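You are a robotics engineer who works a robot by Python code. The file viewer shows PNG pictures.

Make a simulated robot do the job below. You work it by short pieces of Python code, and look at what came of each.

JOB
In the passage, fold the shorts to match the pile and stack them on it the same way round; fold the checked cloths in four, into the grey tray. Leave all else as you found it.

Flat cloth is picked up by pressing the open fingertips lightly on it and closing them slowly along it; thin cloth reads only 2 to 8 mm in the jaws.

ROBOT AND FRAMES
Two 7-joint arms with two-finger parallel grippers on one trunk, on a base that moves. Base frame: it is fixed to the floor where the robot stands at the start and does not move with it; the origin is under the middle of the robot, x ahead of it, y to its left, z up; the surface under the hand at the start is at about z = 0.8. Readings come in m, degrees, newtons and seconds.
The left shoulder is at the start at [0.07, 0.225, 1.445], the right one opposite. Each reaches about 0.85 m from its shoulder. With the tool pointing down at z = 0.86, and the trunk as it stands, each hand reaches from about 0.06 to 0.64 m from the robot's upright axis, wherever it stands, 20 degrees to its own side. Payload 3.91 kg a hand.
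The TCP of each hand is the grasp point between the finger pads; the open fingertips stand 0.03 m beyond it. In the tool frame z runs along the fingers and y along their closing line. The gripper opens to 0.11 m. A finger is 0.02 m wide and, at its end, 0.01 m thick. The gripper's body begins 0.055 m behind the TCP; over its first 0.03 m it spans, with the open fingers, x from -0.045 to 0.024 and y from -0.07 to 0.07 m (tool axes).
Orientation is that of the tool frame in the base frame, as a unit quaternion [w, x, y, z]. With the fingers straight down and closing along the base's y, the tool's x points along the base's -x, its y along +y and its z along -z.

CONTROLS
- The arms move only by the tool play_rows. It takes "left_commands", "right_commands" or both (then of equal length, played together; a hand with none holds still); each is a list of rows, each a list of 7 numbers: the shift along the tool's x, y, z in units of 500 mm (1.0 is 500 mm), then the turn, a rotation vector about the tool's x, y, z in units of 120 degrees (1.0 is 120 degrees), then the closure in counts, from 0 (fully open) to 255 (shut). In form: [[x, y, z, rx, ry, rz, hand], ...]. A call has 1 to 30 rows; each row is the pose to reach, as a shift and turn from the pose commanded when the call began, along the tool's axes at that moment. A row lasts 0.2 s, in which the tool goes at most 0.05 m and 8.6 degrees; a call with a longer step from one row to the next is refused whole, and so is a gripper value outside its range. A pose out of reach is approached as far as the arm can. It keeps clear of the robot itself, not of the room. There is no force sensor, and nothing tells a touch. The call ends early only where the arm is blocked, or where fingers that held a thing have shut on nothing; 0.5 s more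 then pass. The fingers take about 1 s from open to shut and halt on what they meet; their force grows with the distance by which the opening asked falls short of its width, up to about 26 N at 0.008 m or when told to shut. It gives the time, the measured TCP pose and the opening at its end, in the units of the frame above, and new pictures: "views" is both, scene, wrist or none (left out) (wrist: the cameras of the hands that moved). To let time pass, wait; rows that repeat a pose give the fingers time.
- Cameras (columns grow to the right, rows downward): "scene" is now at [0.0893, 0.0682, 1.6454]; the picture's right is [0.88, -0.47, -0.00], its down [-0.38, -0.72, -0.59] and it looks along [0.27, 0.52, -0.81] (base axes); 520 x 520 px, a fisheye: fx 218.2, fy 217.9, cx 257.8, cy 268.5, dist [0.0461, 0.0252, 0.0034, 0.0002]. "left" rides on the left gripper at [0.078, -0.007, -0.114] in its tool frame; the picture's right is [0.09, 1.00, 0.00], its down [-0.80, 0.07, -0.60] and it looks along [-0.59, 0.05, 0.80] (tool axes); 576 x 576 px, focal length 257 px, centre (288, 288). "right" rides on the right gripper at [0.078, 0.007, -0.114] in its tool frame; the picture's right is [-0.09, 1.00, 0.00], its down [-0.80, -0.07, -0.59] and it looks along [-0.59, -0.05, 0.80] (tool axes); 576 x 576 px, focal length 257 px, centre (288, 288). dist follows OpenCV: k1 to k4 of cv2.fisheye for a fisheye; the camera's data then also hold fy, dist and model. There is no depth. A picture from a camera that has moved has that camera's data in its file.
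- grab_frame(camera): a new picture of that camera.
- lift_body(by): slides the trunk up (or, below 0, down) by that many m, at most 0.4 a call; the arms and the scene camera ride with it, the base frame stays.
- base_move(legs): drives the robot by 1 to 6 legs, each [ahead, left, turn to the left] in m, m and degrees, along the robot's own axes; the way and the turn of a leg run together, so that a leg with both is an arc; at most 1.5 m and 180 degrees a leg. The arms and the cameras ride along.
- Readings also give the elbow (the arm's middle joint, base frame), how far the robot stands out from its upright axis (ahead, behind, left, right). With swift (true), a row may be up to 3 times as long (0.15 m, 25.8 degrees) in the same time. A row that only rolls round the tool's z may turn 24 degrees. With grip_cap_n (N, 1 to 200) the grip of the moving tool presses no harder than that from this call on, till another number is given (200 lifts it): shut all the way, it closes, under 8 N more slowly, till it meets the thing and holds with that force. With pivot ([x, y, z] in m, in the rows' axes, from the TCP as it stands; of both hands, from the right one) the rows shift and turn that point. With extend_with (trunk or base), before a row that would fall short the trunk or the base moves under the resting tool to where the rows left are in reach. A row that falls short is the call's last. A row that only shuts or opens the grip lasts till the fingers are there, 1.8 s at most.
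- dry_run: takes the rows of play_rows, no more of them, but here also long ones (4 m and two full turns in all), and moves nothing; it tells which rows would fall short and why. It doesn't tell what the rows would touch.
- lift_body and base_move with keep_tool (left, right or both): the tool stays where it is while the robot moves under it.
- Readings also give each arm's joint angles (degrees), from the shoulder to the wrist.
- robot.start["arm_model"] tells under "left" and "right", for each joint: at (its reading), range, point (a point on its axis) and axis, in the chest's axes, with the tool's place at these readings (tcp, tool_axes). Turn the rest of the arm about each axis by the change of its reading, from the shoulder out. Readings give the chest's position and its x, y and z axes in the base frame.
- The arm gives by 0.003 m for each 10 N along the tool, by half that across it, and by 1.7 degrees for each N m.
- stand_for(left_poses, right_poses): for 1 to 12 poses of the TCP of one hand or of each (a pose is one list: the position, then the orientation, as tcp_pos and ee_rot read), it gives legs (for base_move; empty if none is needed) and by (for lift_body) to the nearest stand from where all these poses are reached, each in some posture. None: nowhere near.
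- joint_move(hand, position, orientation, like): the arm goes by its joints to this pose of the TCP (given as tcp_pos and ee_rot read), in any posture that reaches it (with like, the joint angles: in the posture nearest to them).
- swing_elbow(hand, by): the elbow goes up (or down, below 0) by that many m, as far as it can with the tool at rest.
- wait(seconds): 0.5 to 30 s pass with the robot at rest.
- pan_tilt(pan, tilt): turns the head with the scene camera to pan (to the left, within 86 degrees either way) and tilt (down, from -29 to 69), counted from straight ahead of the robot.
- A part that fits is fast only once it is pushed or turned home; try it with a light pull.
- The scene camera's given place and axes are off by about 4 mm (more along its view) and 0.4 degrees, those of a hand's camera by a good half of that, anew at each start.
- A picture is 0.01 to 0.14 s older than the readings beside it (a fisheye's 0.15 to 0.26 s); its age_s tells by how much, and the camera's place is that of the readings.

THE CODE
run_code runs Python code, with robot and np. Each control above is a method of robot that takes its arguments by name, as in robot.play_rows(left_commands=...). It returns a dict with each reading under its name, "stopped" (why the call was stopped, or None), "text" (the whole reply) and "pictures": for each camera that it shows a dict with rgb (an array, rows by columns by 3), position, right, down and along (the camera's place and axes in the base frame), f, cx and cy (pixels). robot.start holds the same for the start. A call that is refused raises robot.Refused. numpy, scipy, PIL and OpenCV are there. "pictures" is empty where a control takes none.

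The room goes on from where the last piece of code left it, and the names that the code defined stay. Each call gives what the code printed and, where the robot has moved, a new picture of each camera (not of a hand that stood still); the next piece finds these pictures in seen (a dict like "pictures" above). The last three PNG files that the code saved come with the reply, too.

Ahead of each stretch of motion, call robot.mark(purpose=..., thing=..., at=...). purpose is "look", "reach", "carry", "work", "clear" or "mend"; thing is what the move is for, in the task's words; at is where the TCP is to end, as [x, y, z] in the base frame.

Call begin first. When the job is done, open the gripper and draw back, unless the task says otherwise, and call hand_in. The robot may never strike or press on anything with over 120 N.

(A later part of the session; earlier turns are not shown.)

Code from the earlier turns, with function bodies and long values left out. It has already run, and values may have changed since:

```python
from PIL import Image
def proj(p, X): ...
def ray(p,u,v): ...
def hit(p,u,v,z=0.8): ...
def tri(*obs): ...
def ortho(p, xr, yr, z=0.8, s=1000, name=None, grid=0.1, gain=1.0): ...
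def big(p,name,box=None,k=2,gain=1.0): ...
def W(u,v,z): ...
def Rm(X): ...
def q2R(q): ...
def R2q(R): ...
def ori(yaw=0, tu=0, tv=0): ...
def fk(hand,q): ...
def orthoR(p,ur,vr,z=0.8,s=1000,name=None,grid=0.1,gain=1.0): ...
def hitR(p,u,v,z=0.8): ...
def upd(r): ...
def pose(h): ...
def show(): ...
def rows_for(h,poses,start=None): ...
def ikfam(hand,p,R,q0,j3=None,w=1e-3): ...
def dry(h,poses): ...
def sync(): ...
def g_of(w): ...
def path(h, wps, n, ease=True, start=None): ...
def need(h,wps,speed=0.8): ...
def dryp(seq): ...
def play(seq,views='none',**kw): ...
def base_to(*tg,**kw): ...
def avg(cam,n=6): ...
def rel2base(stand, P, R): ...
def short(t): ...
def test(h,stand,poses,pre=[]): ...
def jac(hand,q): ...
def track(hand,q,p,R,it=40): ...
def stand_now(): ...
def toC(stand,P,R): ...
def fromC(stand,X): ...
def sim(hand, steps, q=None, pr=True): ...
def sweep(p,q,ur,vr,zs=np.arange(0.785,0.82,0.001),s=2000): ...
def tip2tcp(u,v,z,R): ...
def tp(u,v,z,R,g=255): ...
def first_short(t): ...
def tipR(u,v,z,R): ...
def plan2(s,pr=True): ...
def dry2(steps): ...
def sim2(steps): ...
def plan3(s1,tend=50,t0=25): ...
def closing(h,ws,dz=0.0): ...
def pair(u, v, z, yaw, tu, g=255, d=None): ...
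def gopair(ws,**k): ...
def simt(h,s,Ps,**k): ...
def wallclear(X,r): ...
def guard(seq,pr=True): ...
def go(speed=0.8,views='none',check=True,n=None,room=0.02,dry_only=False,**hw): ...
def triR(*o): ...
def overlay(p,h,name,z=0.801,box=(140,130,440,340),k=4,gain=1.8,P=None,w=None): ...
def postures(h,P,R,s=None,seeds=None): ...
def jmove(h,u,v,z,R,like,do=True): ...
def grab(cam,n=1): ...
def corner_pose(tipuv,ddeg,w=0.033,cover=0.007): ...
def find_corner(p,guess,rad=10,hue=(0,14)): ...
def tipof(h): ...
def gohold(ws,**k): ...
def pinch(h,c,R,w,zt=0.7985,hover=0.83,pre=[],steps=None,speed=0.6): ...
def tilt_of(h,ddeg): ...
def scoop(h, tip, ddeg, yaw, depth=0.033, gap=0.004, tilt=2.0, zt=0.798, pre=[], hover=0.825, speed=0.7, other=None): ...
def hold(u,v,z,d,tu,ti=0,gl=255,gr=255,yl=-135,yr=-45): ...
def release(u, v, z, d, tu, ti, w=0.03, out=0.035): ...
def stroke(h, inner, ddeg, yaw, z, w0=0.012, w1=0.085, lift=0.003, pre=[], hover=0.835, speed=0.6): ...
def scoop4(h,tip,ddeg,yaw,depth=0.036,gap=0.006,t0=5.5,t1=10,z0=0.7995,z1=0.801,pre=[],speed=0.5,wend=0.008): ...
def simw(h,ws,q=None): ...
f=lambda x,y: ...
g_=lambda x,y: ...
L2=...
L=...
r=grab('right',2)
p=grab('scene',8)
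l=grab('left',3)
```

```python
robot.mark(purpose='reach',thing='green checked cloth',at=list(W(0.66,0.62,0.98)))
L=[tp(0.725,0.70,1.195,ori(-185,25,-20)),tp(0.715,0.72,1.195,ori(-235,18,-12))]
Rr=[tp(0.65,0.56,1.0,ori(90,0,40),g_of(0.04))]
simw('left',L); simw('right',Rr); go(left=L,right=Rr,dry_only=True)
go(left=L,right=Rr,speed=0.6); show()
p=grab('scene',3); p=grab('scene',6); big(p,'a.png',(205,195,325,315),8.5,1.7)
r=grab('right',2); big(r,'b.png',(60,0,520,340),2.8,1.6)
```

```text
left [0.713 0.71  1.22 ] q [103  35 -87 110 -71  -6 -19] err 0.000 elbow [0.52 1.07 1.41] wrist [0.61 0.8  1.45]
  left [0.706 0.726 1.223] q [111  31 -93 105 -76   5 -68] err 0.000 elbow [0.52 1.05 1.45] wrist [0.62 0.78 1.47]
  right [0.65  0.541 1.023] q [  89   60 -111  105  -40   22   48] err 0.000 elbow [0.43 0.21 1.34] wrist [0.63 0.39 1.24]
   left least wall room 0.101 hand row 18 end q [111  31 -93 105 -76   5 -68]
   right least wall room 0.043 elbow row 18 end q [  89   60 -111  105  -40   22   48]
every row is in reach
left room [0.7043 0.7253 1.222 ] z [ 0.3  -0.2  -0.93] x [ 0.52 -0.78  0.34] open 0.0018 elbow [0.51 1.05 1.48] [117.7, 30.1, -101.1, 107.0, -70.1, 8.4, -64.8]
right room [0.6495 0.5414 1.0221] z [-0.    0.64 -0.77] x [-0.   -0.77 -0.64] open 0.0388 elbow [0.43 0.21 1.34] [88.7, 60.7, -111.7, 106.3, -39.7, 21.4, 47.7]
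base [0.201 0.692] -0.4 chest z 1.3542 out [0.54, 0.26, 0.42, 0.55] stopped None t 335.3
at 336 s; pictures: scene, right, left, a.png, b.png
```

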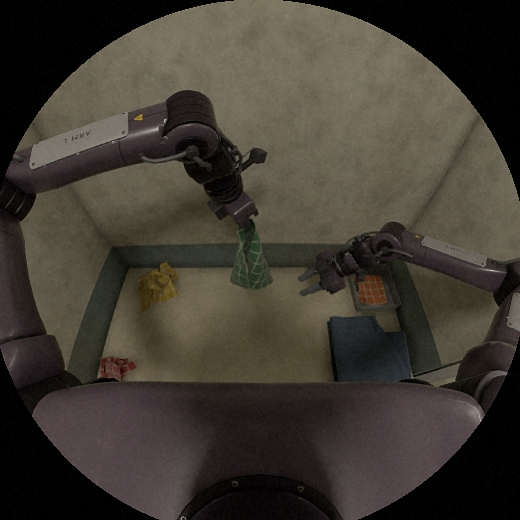

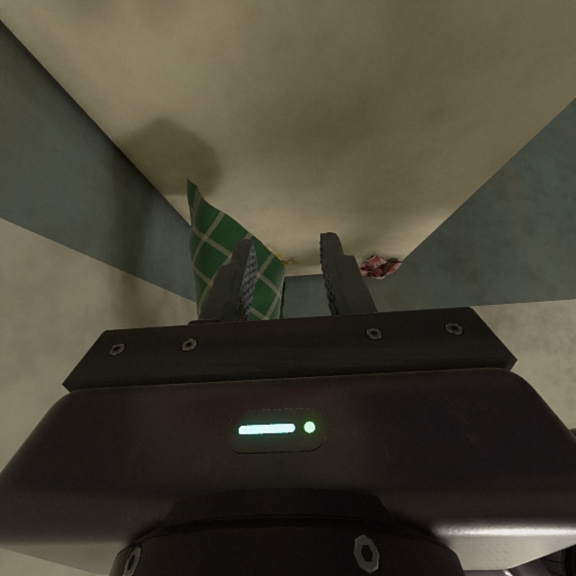

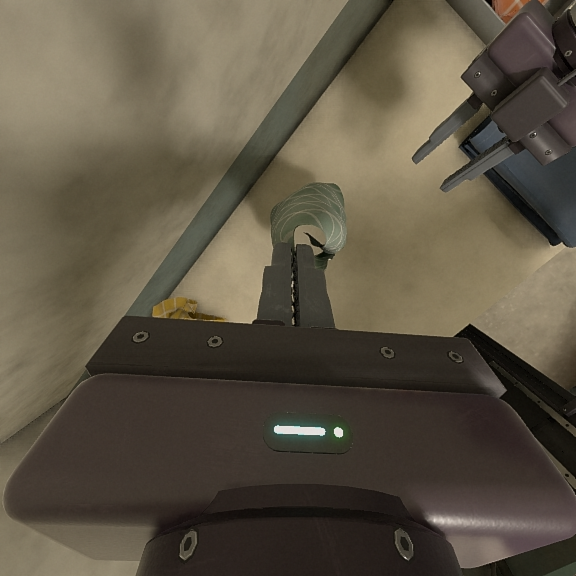

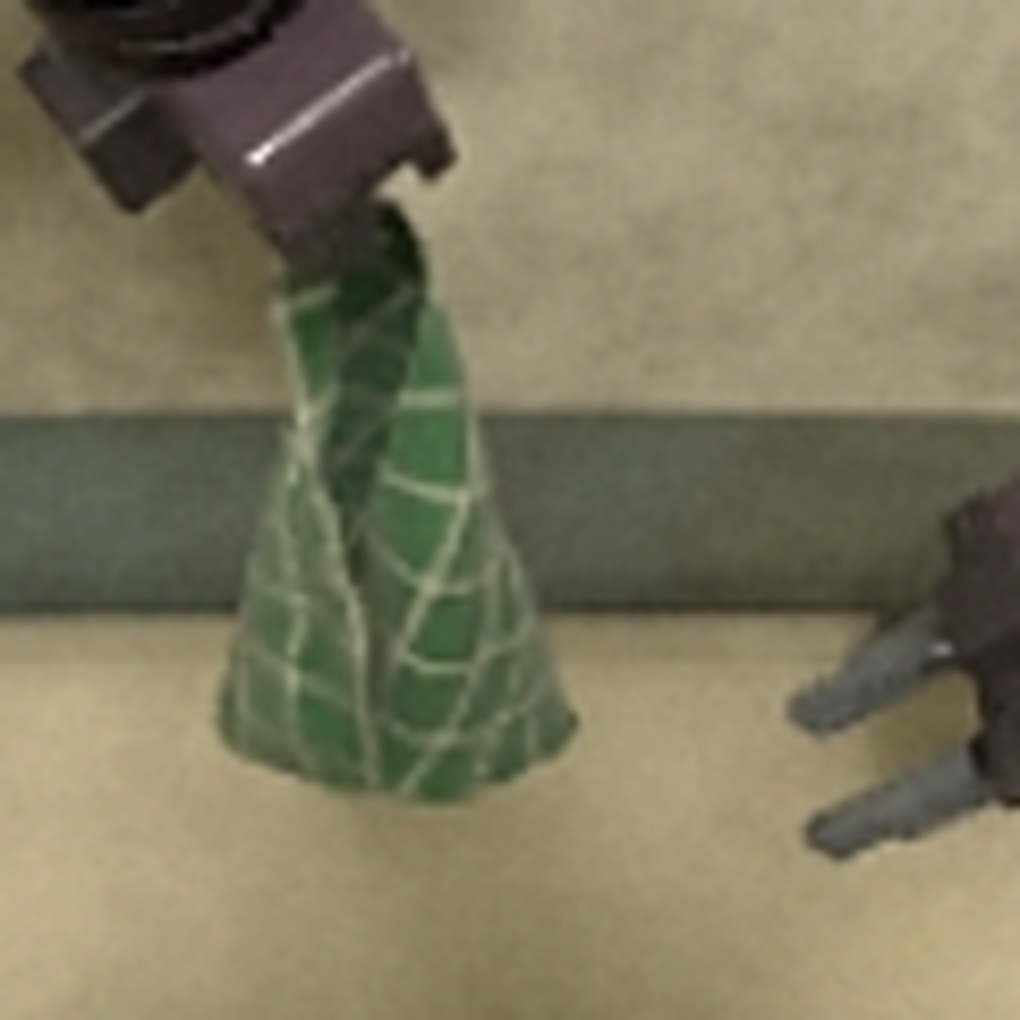

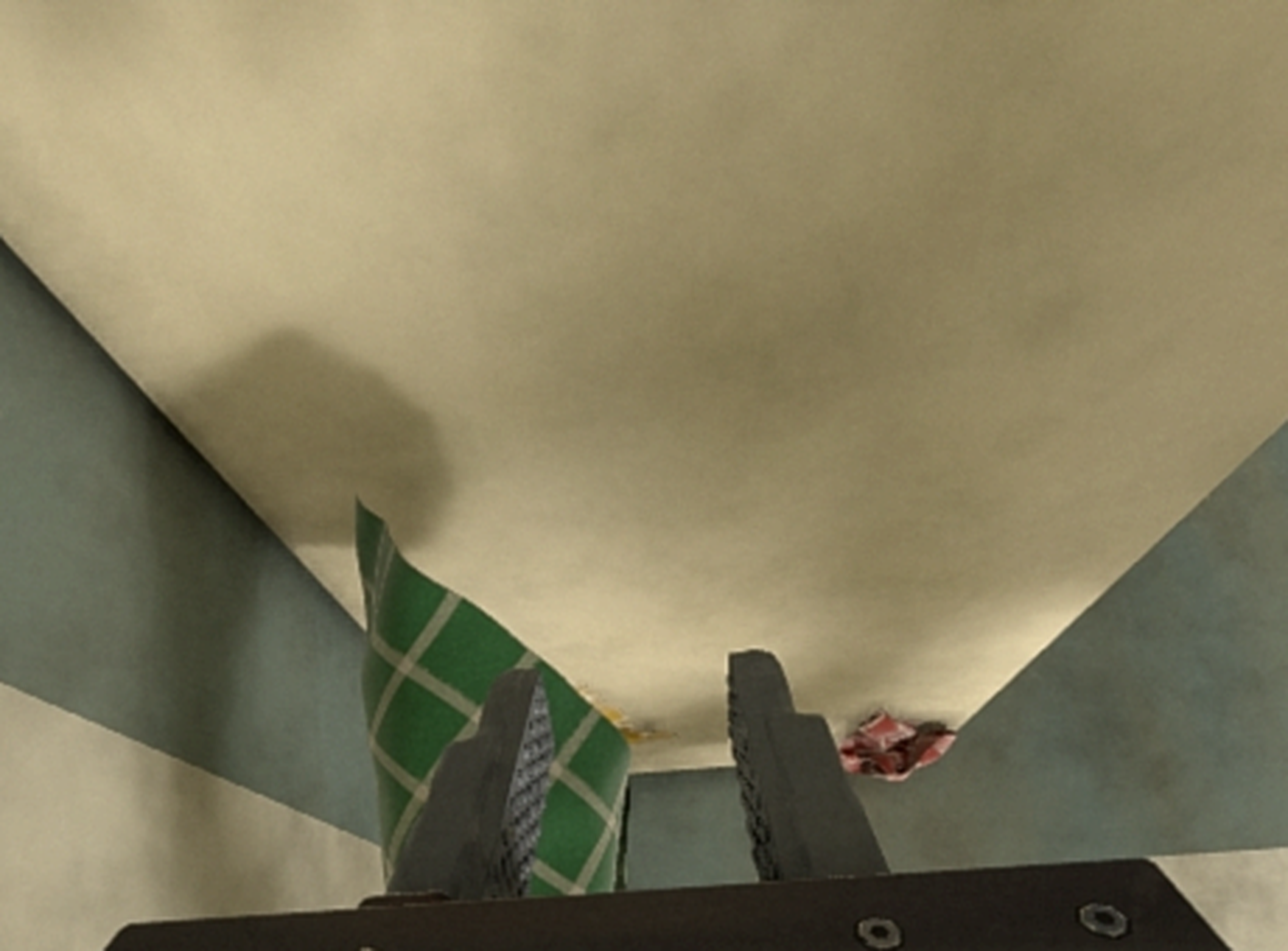

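```python
l=grab('left',4); big(l,'b.png',(255,170,365,290),8,1.6)
p=grab('scene',8); big(p,'a.png',(225,215,285,300),12,1.9)
```

```text
at 336 s; pictures: b.png, a.png
```

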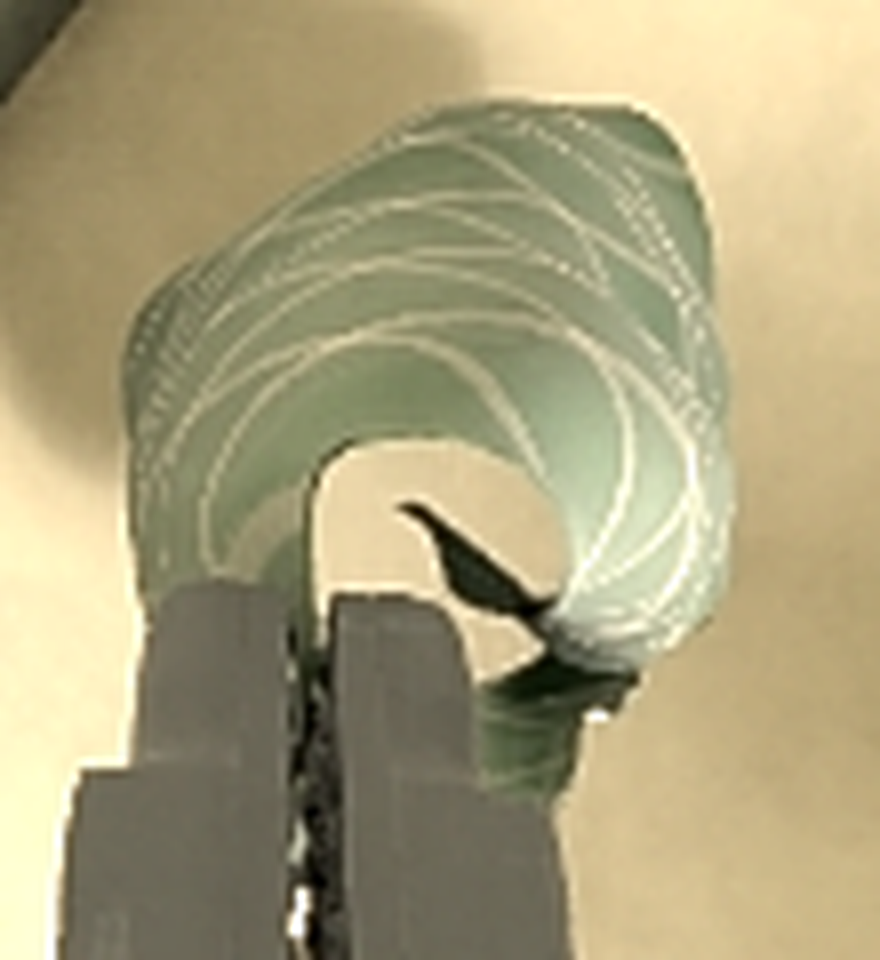

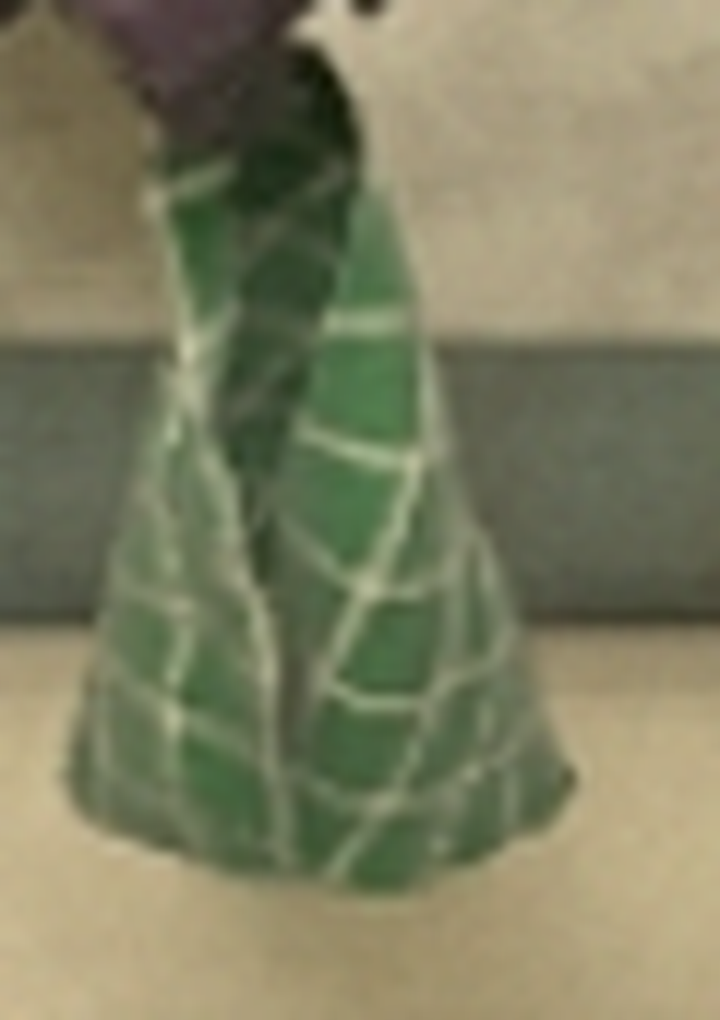

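```python
robot.mark(purpose='work',thing='green checked cloth',at=list(W(0.55,0.91,0.88)))
L=[tp(0.745,0.635,1.185,ori(-203,22,-15))]
Rr=[tp(0.60,0.50,0.96,ori(100,0,12),g_of(0.037))]
L2=[tp(0.73,0.66,1.15,ori(-200,22,-15)),tp(0.68,0.73,1.10,ori(-190,20,-15)),tp(0.625,0.81,1.01,ori(-170,15,-12)),tp(0.575,0.875,0.91,ori(-155,10,-10)),tp(0.55,0.91,0.85,ori(-145,8,-8))]
simw('left',L+L2); go(left=L,right=Rr,dry_only=True)
go(left=L,right=Rr,speed=0.6); go(left=L2,speed=0.6); show()
p=grab('scene',6); orthoR(p,(0.4,0.88),(0.45,1.05),0.803,1800,'a.png',0.05,1.5)
l=grab('left',2); big(l,'b.png',(100,0,576,340),2.6,1.5)
```

```text
left [0.734 0.643 1.212] q [111  17 -98  94 -68   1 -32] err 0.000 elbow [0.55 0.98 1.46] wrist [0.63 0.71 1.45]
  left [0.719 0.668 1.177] q [108  23 -99 102 -66  -3 -29] err 0.000 elbow [0.54 1.01 1.44] wrist [0.62 0.74 1.42]
  left [0.67  0.738 1.127] q [ 103   38 -102  118  -64   -9  -21] err 0.000 elbow [0.52 1.08 1.41] wrist [0.59 0.81 1.37]
  left [0.617 0.816 1.038] q [  94   52 -109  125  -59  -17  -11] err 0.000 elbow [0.47 1.14 1.36] wrist [0.57 0.88 1.29]
  left [0.57  0.88  0.939] q [  82   62 -117  122  -47  -22  -14] err 0.000 elbow [0.43 1.17 1.33] wrist [0.55 0.94 1.19]
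  left [0.546 0.914 0.879] q [  75   63 -121  116  -39  -24  -13] err 0.000 elbow [0.42 1.17 1.31] wrist [0.53 0.97 1.14]
   left least wall room 0.094 hand row 5 end q [111  17 -98  94 -68   1 -33]
   right least wall room 0.044 elbow row 0 end q [  96   56 -118  115  -57    0   46]
every row is in reach
left room [0.544  0.9154 0.8789] z [ 0.14 -0.14 -0.98] x [0.82 0.58 0.04] open 0.0018 elbow [0.41 1.18 1.3 ] [73.7, 63.7, -120.0, 116.6, -38.3, -25.0, -14.3]
right room [0.5992 0.4952 0.9884] z [-0.    0.21 -0.98] x [ 0.17 -0.96 -0.21] open 0.0388 elbow [0.45 0.22 1.36] [95.6, 56.8, -118.7, 115.8, -56.6, -0.6, 45.7]
base [0.201 0.692] -0.4 chest z 1.3539 out [0.46, 0.26, 0.56, 0.54] stopped None t 342.3
at 342 s; pictures: scene, right, left, a.png, b.png
```

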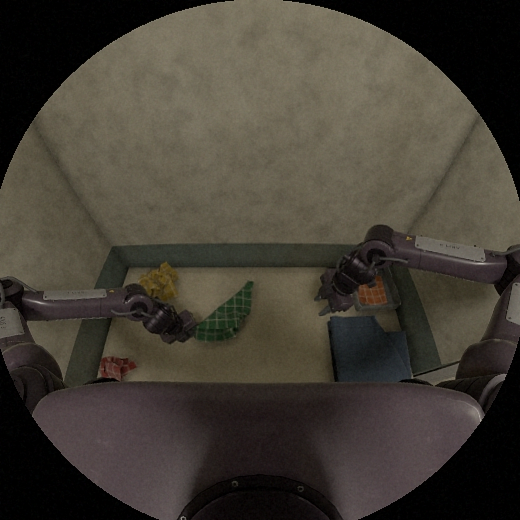

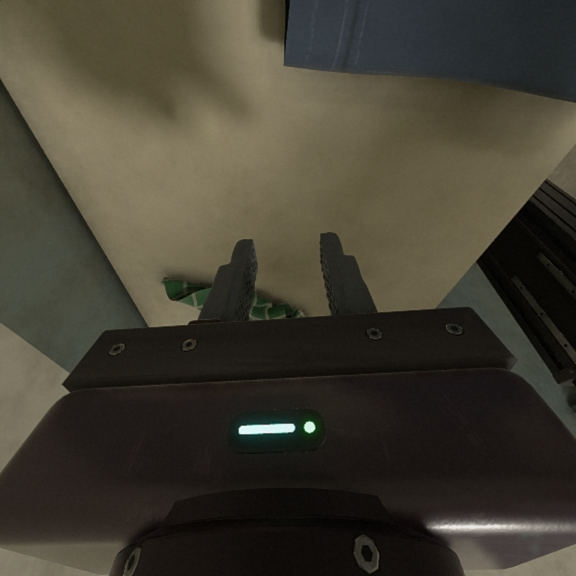

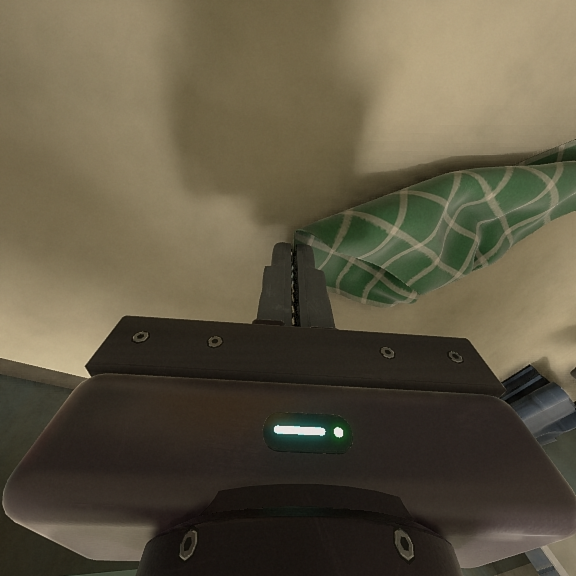

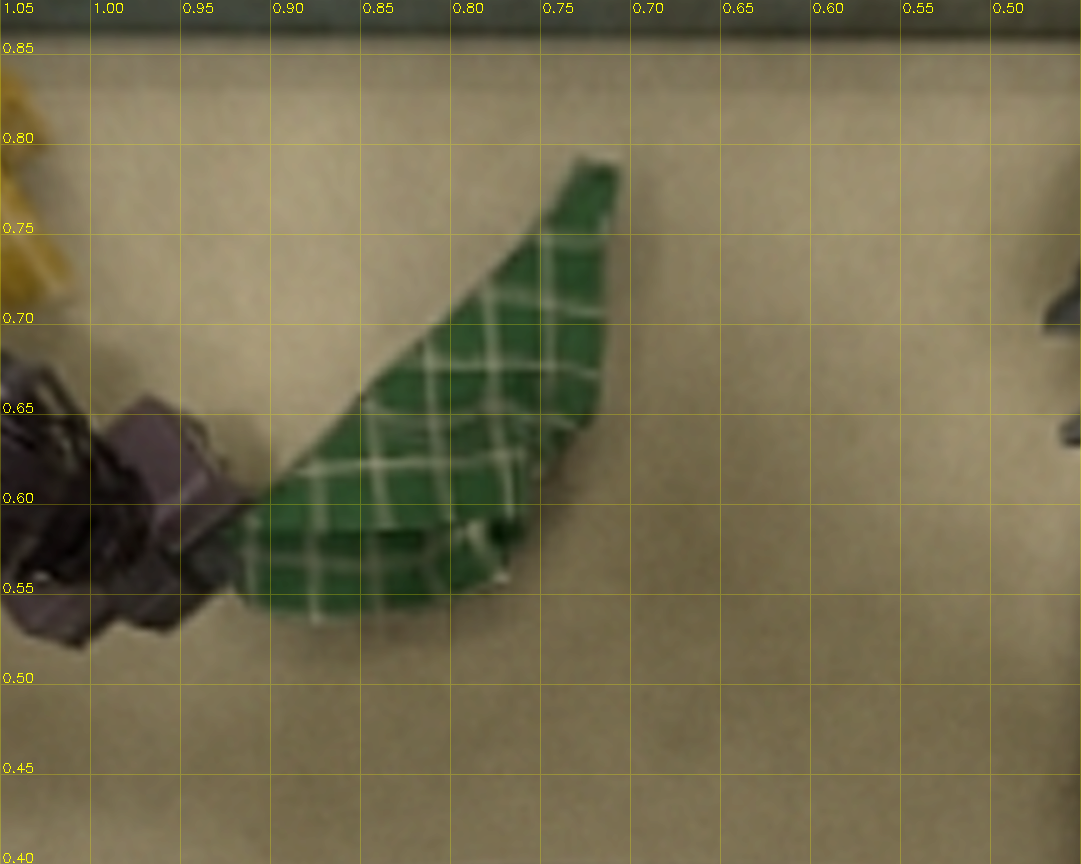

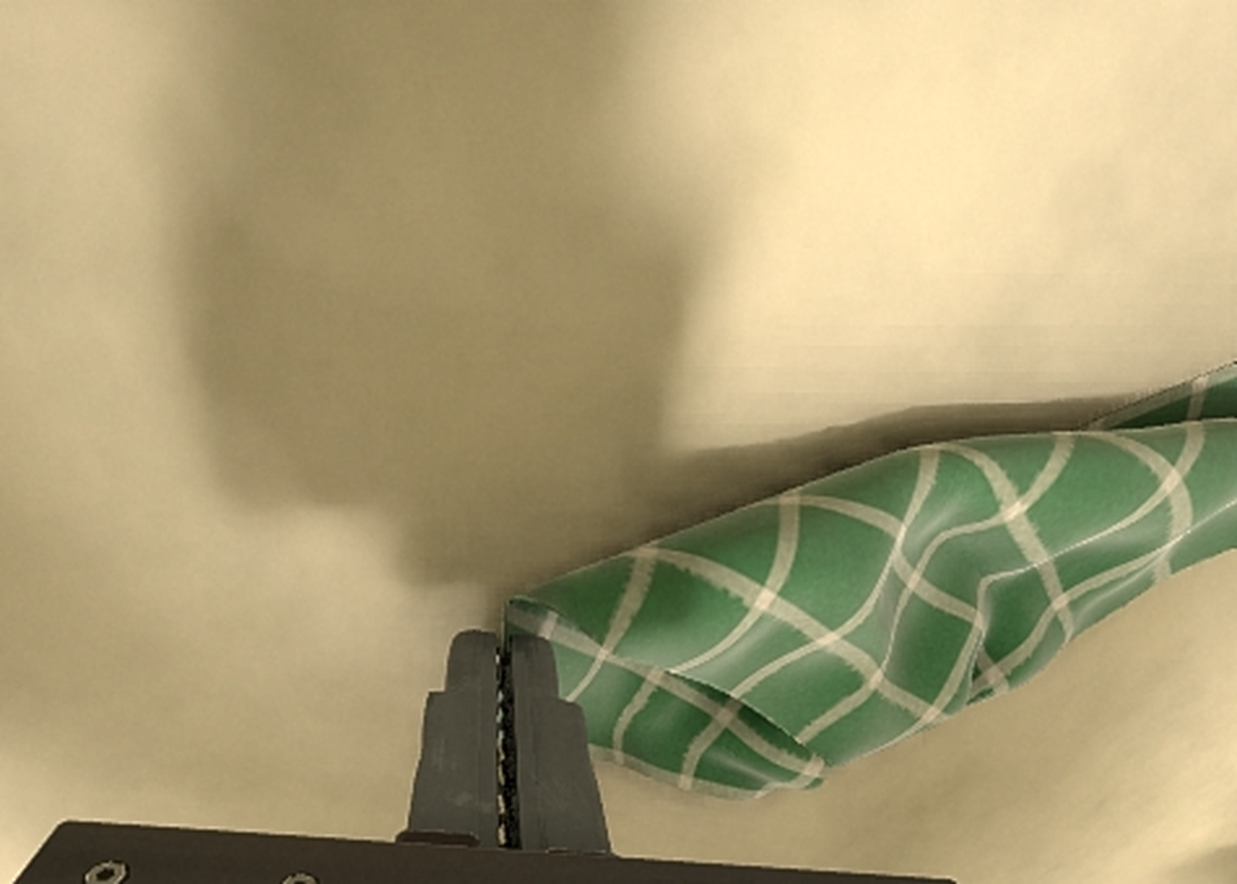

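```python
p=grab('scene',12); big(p,'a.png',(190,275,270,350),13,2.2)
r=grab('right',4); big(r,'b.png',(150,260,330,330),8,2.2)
l=grab('left',4); big(l,'c.png',(290,200,500,320),7,1.6)
```

```text
at 342 s; pictures: a.png, b.png, c.png
```

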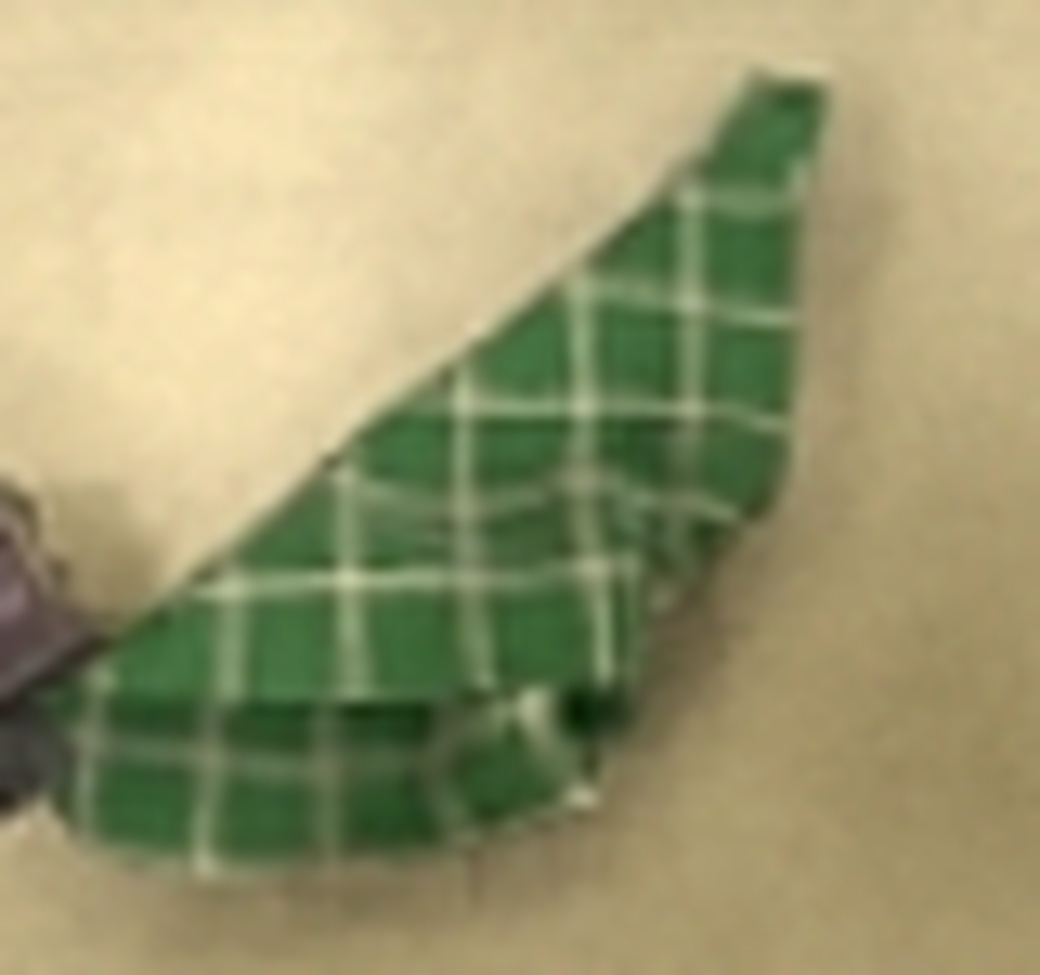

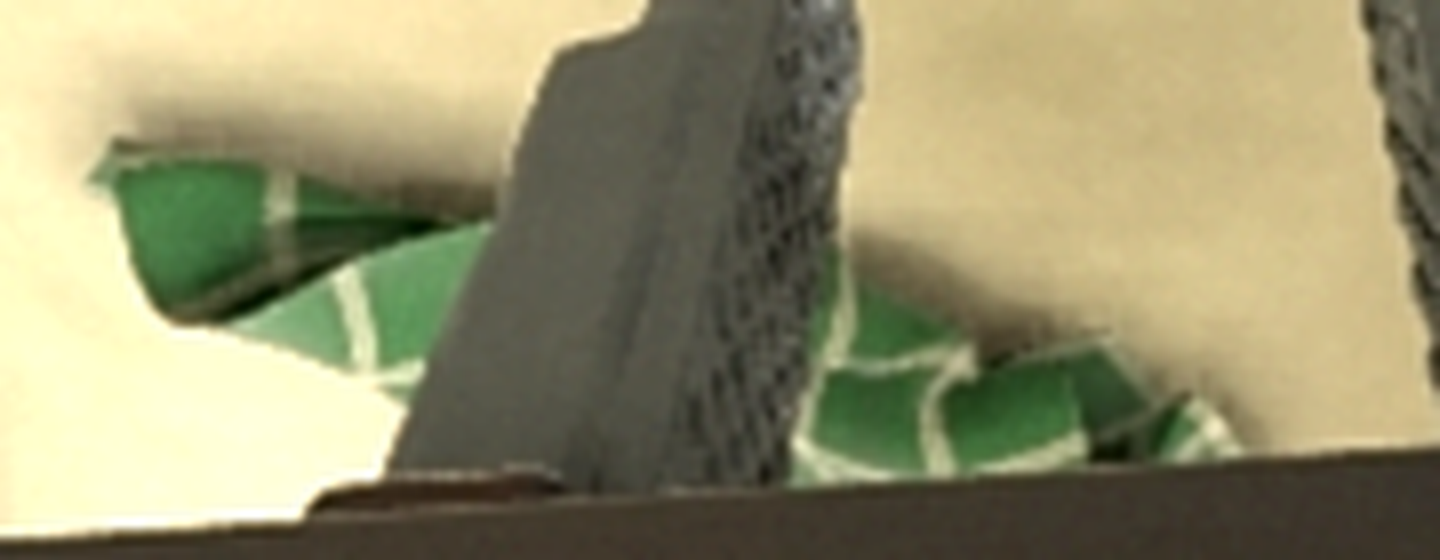

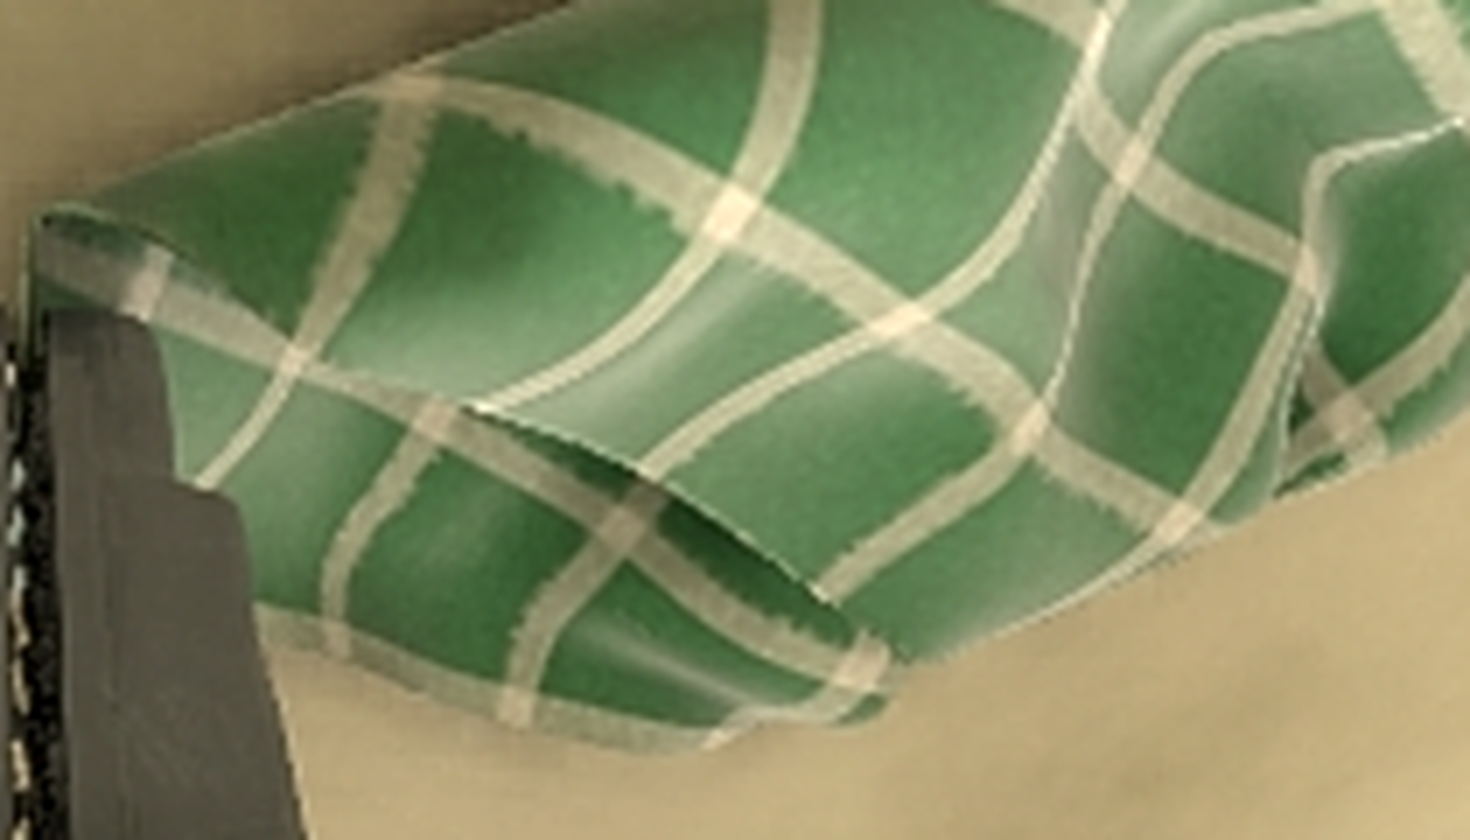

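```python
robot.mark(purpose='reach',thing='green checked cloth',at=list(W(0.60,0.72,0.90)))
Rr=[tp(0.605,0.725,0.87,ori(80,0,22),g_of(0.037))]
simw('right',Rr); go(right=Rr,speed=0.7); show()
r=grab('right',4); big(r,'b.png',(120,120,460,330),4.4,1.9)
```

```text
right [0.605 0.714 0.898] q [  74   22 -111   94  -43   -8   76] err 0.000 elbow [0.54 0.37 1.27] wrist [0.61 0.61 1.14]
left room [0.544  0.9158 0.8786] z [ 0.14 -0.14 -0.98] x [0.82 0.58 0.04] open 0.0018 elbow [0.41 1.18 1.3 ] [73.7, 63.6, -120.0, 116.6, -38.2, -25.1, -14.2]
right room [0.6035 0.7163 0.897 ] z [-0.    0.38 -0.93] x [-0.17 -0.91 -0.37] open 0.0388 elbow [0.54 0.37 1.27] [73.9, 22.6, -111.0, 94.1, -42.8, -8.2, 75.1]
base [0.201 0.692] -0.4 chest z 1.3541 out [0.47, 0.26, 0.56, 0.39] stopped None t 344.7
at 345 s; pictures: scene, right, b.png
```

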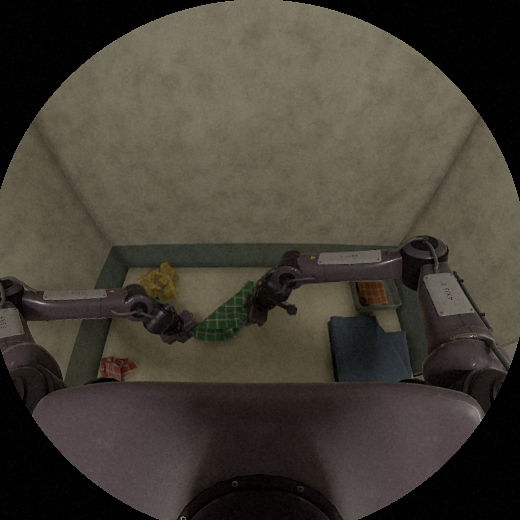

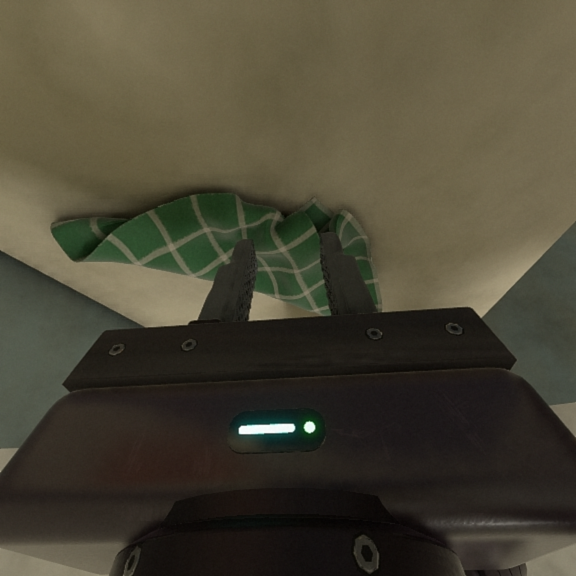

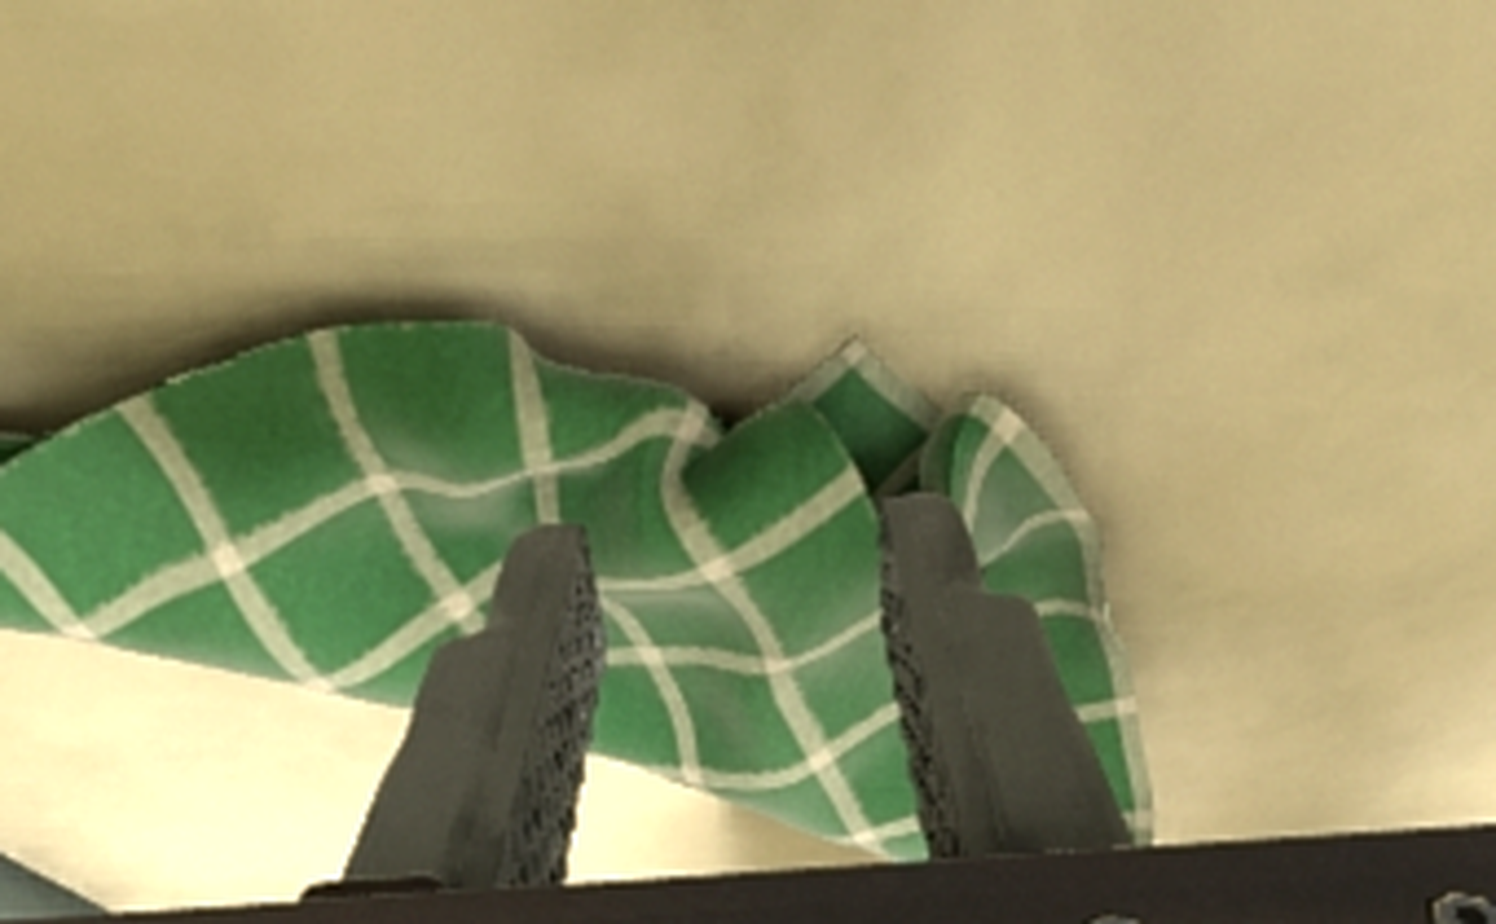

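```python
orthoR(r,(0.53,0.67),(0.70,0.86),0.802,7000,'a.png',0.01,2.0)
p=grab('scene',10); orthoR(p,(0.5,0.7),(0.68,0.9),0.802,4500,'c.png',0.02,2.2)
f=lambda x,y:(r,120+x/4.4,120+y/4.4)
print(hitR(*f(857,337),0.802),hitR(*f(935,412),0.802),hitR(*f(785,395),0.802), Rm(r['position']))
```

```text
[0.57905795 0.75108273 0.802     ] [0.56629771 0.77486786 0.802     ] [0.59496371 0.7605009  0.802     ] [0.58462156 0.60390092 0.9748    ]
at 345 s; pictures: a.png, c.png
```

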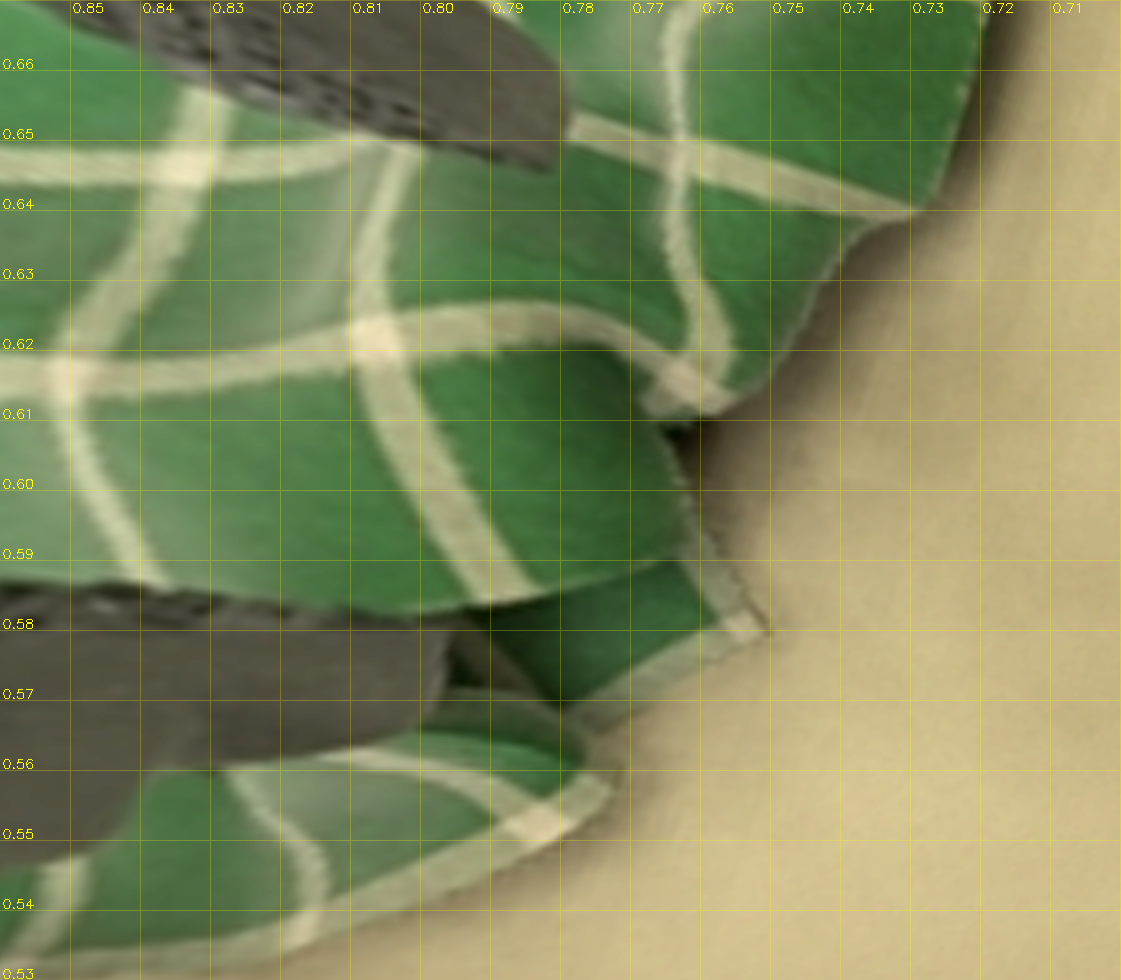

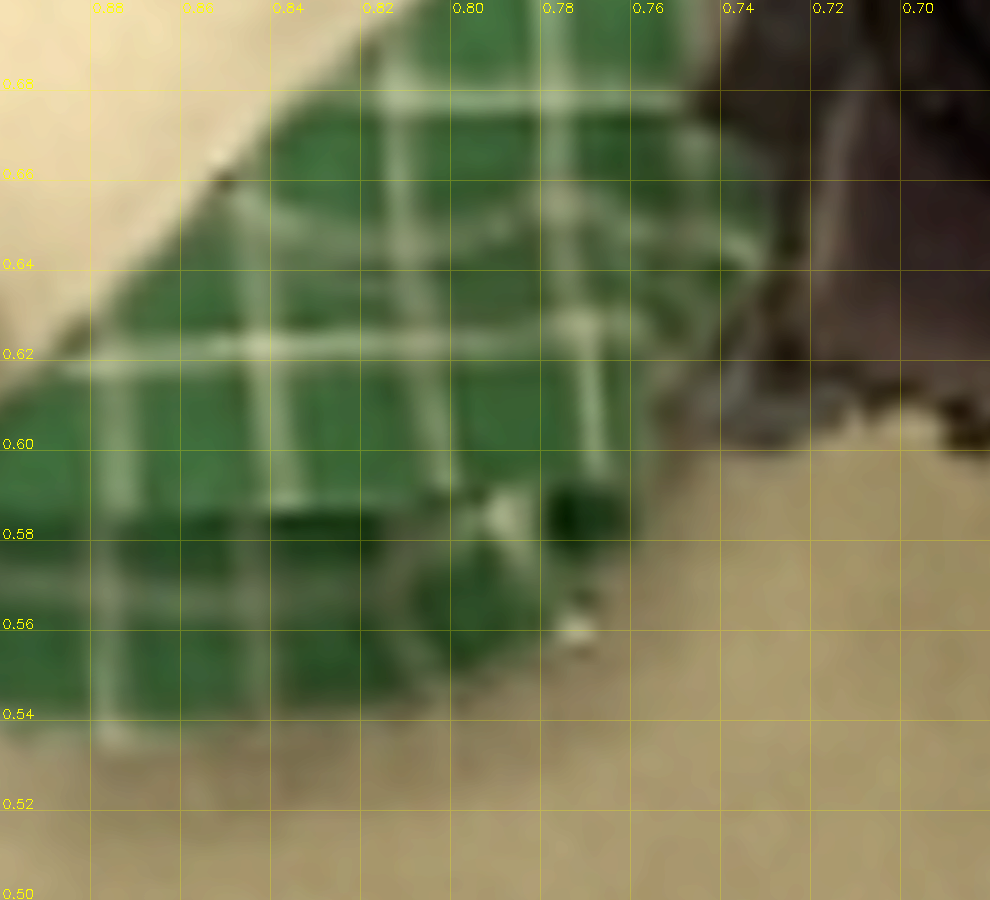

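```python
def fp(inner,ddeg,yaw,w,z,tilt):
    d=np.array([np.cos(np.radians(ddeg)),np.sin(np.radians(ddeg))]); c=np.array(inner)-d*w/2
    return tp(c[0],c[1],z,ori(yaw,tilt*d[0],tilt*d[1]),g_of(w))
robot.mark(purpose='reach',thing='green checked cloth',at=list(W(0.565,0.715,0.83)))
Rr=[fp((0.577,0.755),74,150,0.037,0.845,0),fp((0.577,0.756),74,164,0.037,0.818,-2),fp((0.577,0.756),74,164,0.037,0.8005,-2)]
L=[tp(0.548,0.912,0.85,ori(-145,8,-28))]
go(left=L,right=Rr,dry_only=True); go(left=L,right=Rr,speed=0.6); print(tipof('right'))
r0=grab('right')
go(right=[fp((0.560,0.726),74,164,0.037,0.8005,-2),fp((0.560,0.726),74,164,0.037,0.815,0)],speed=0.2)
r=grab('right',3)
Image.fromarray(np.clip(np.hstack([r0['rgb'][130:330,140:400],r['rgb'][130:330,140:400]])*1.9,0,255).astype(np.uint8)).resize((1560,600),Image.LANCZOS).save('b.png')
orthoR(r,(0.52,0.66),(0.68,0.84),0.802,6500,'a.png',0.01,2.0)
```

```text
left least wall room 0.044 elbow row 15 end q [  70   73 -121  111  -23    0  -29]
   right least wall room 0.180 hand row 0 end q [  80  -12 -134   75  -49    1   17]
every row is in reach
[0.57093167 0.74135704 0.80221013]
at 353 s; pictures: scene, right, left, b.png, a.png
```

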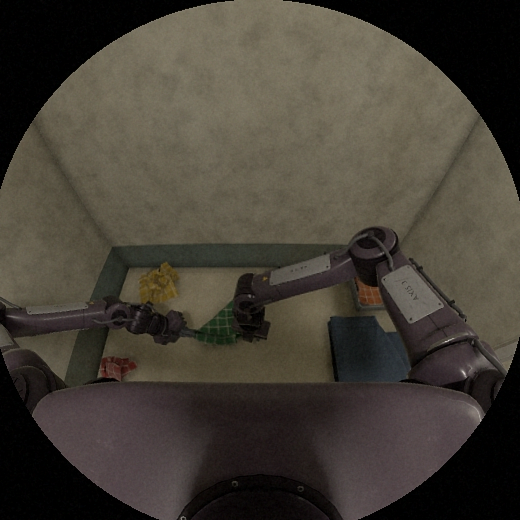

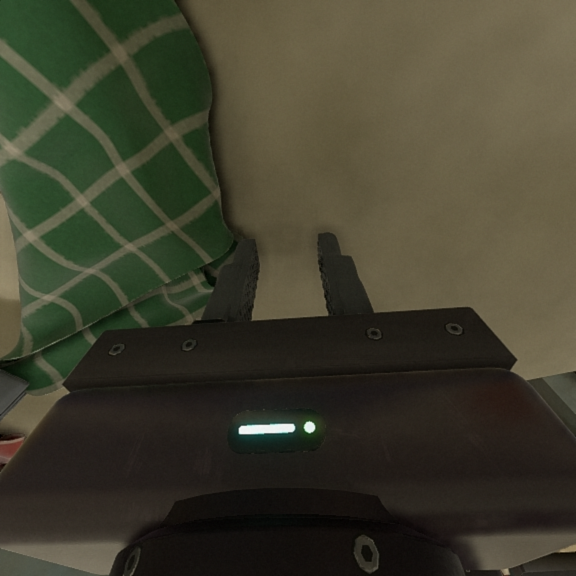

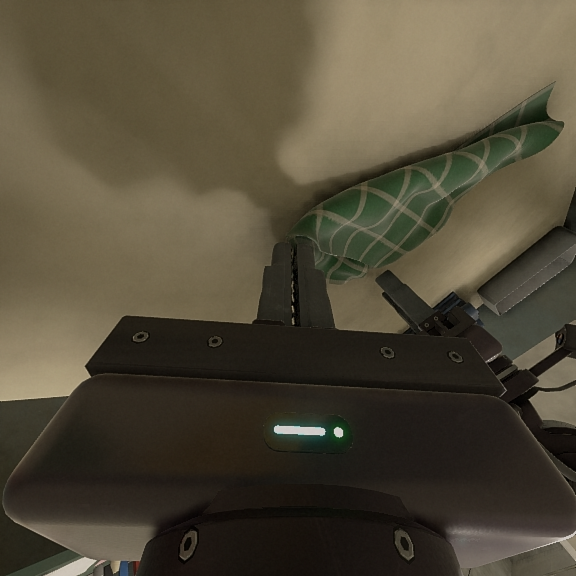

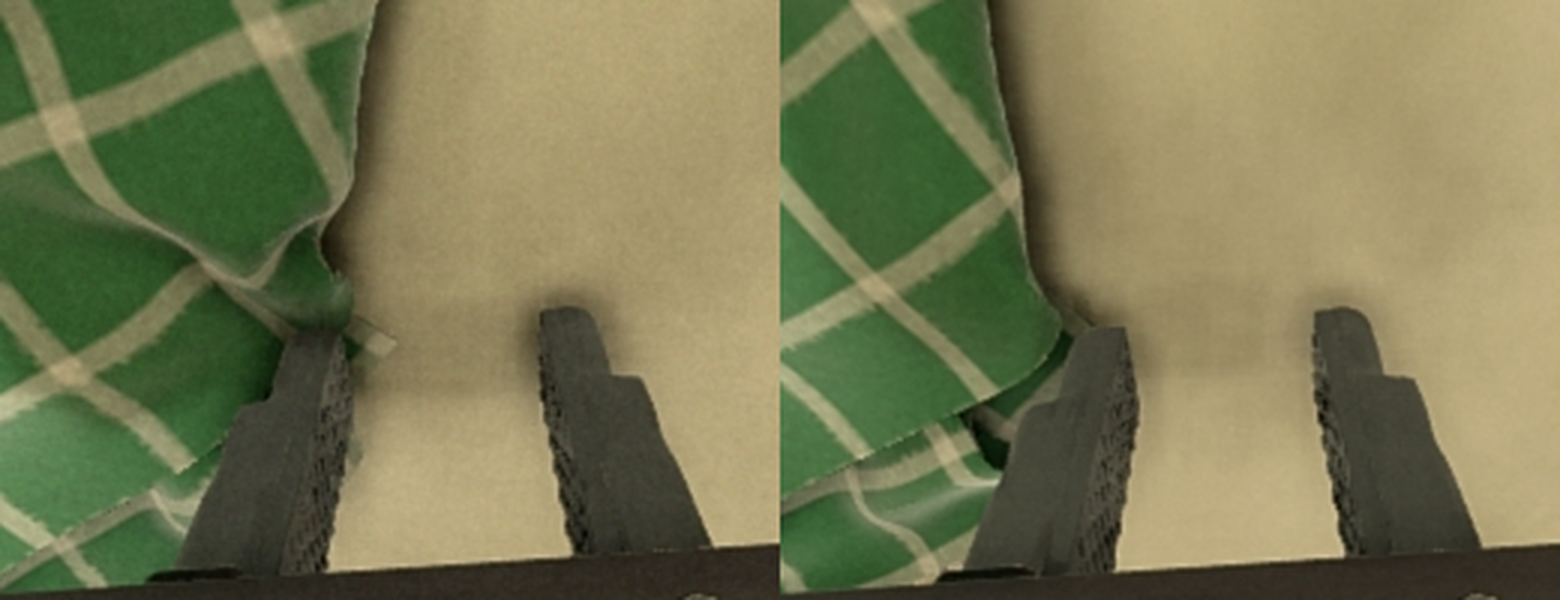

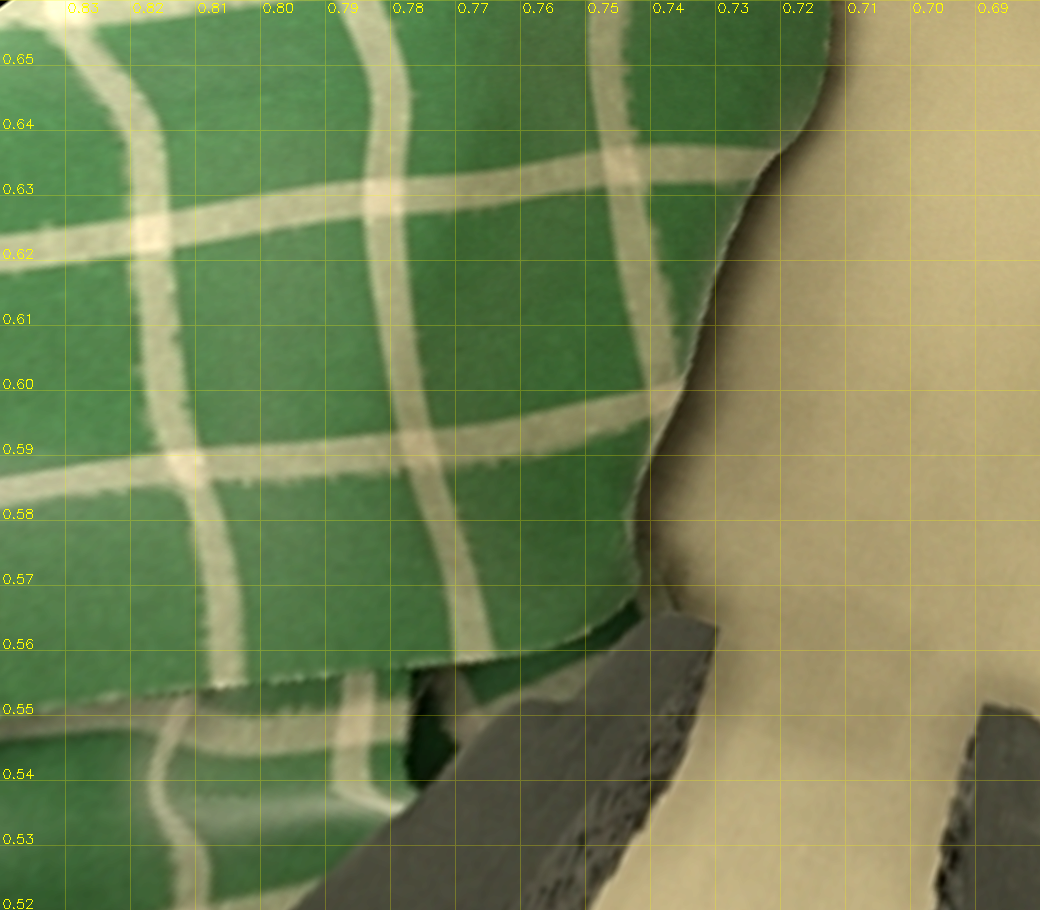

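```python
go(right=[fp((0.559,0.724),74,164,0.04,0.8038,0),fp((0.572,0.766),74,164,0.04,0.8038,0)],speed=0.2); print(tipof('right'))
r=grab('right',3); big(r,'b.png',(140,130,400,330),5,1.9)
l=grab('left',3); big(l,'c.png',(280,150,480,330),5,1.6)
```

```text
[0.56516172 0.74727051 0.80250012]
at 355 s; pictures: scene, right, b.png, c.png
```

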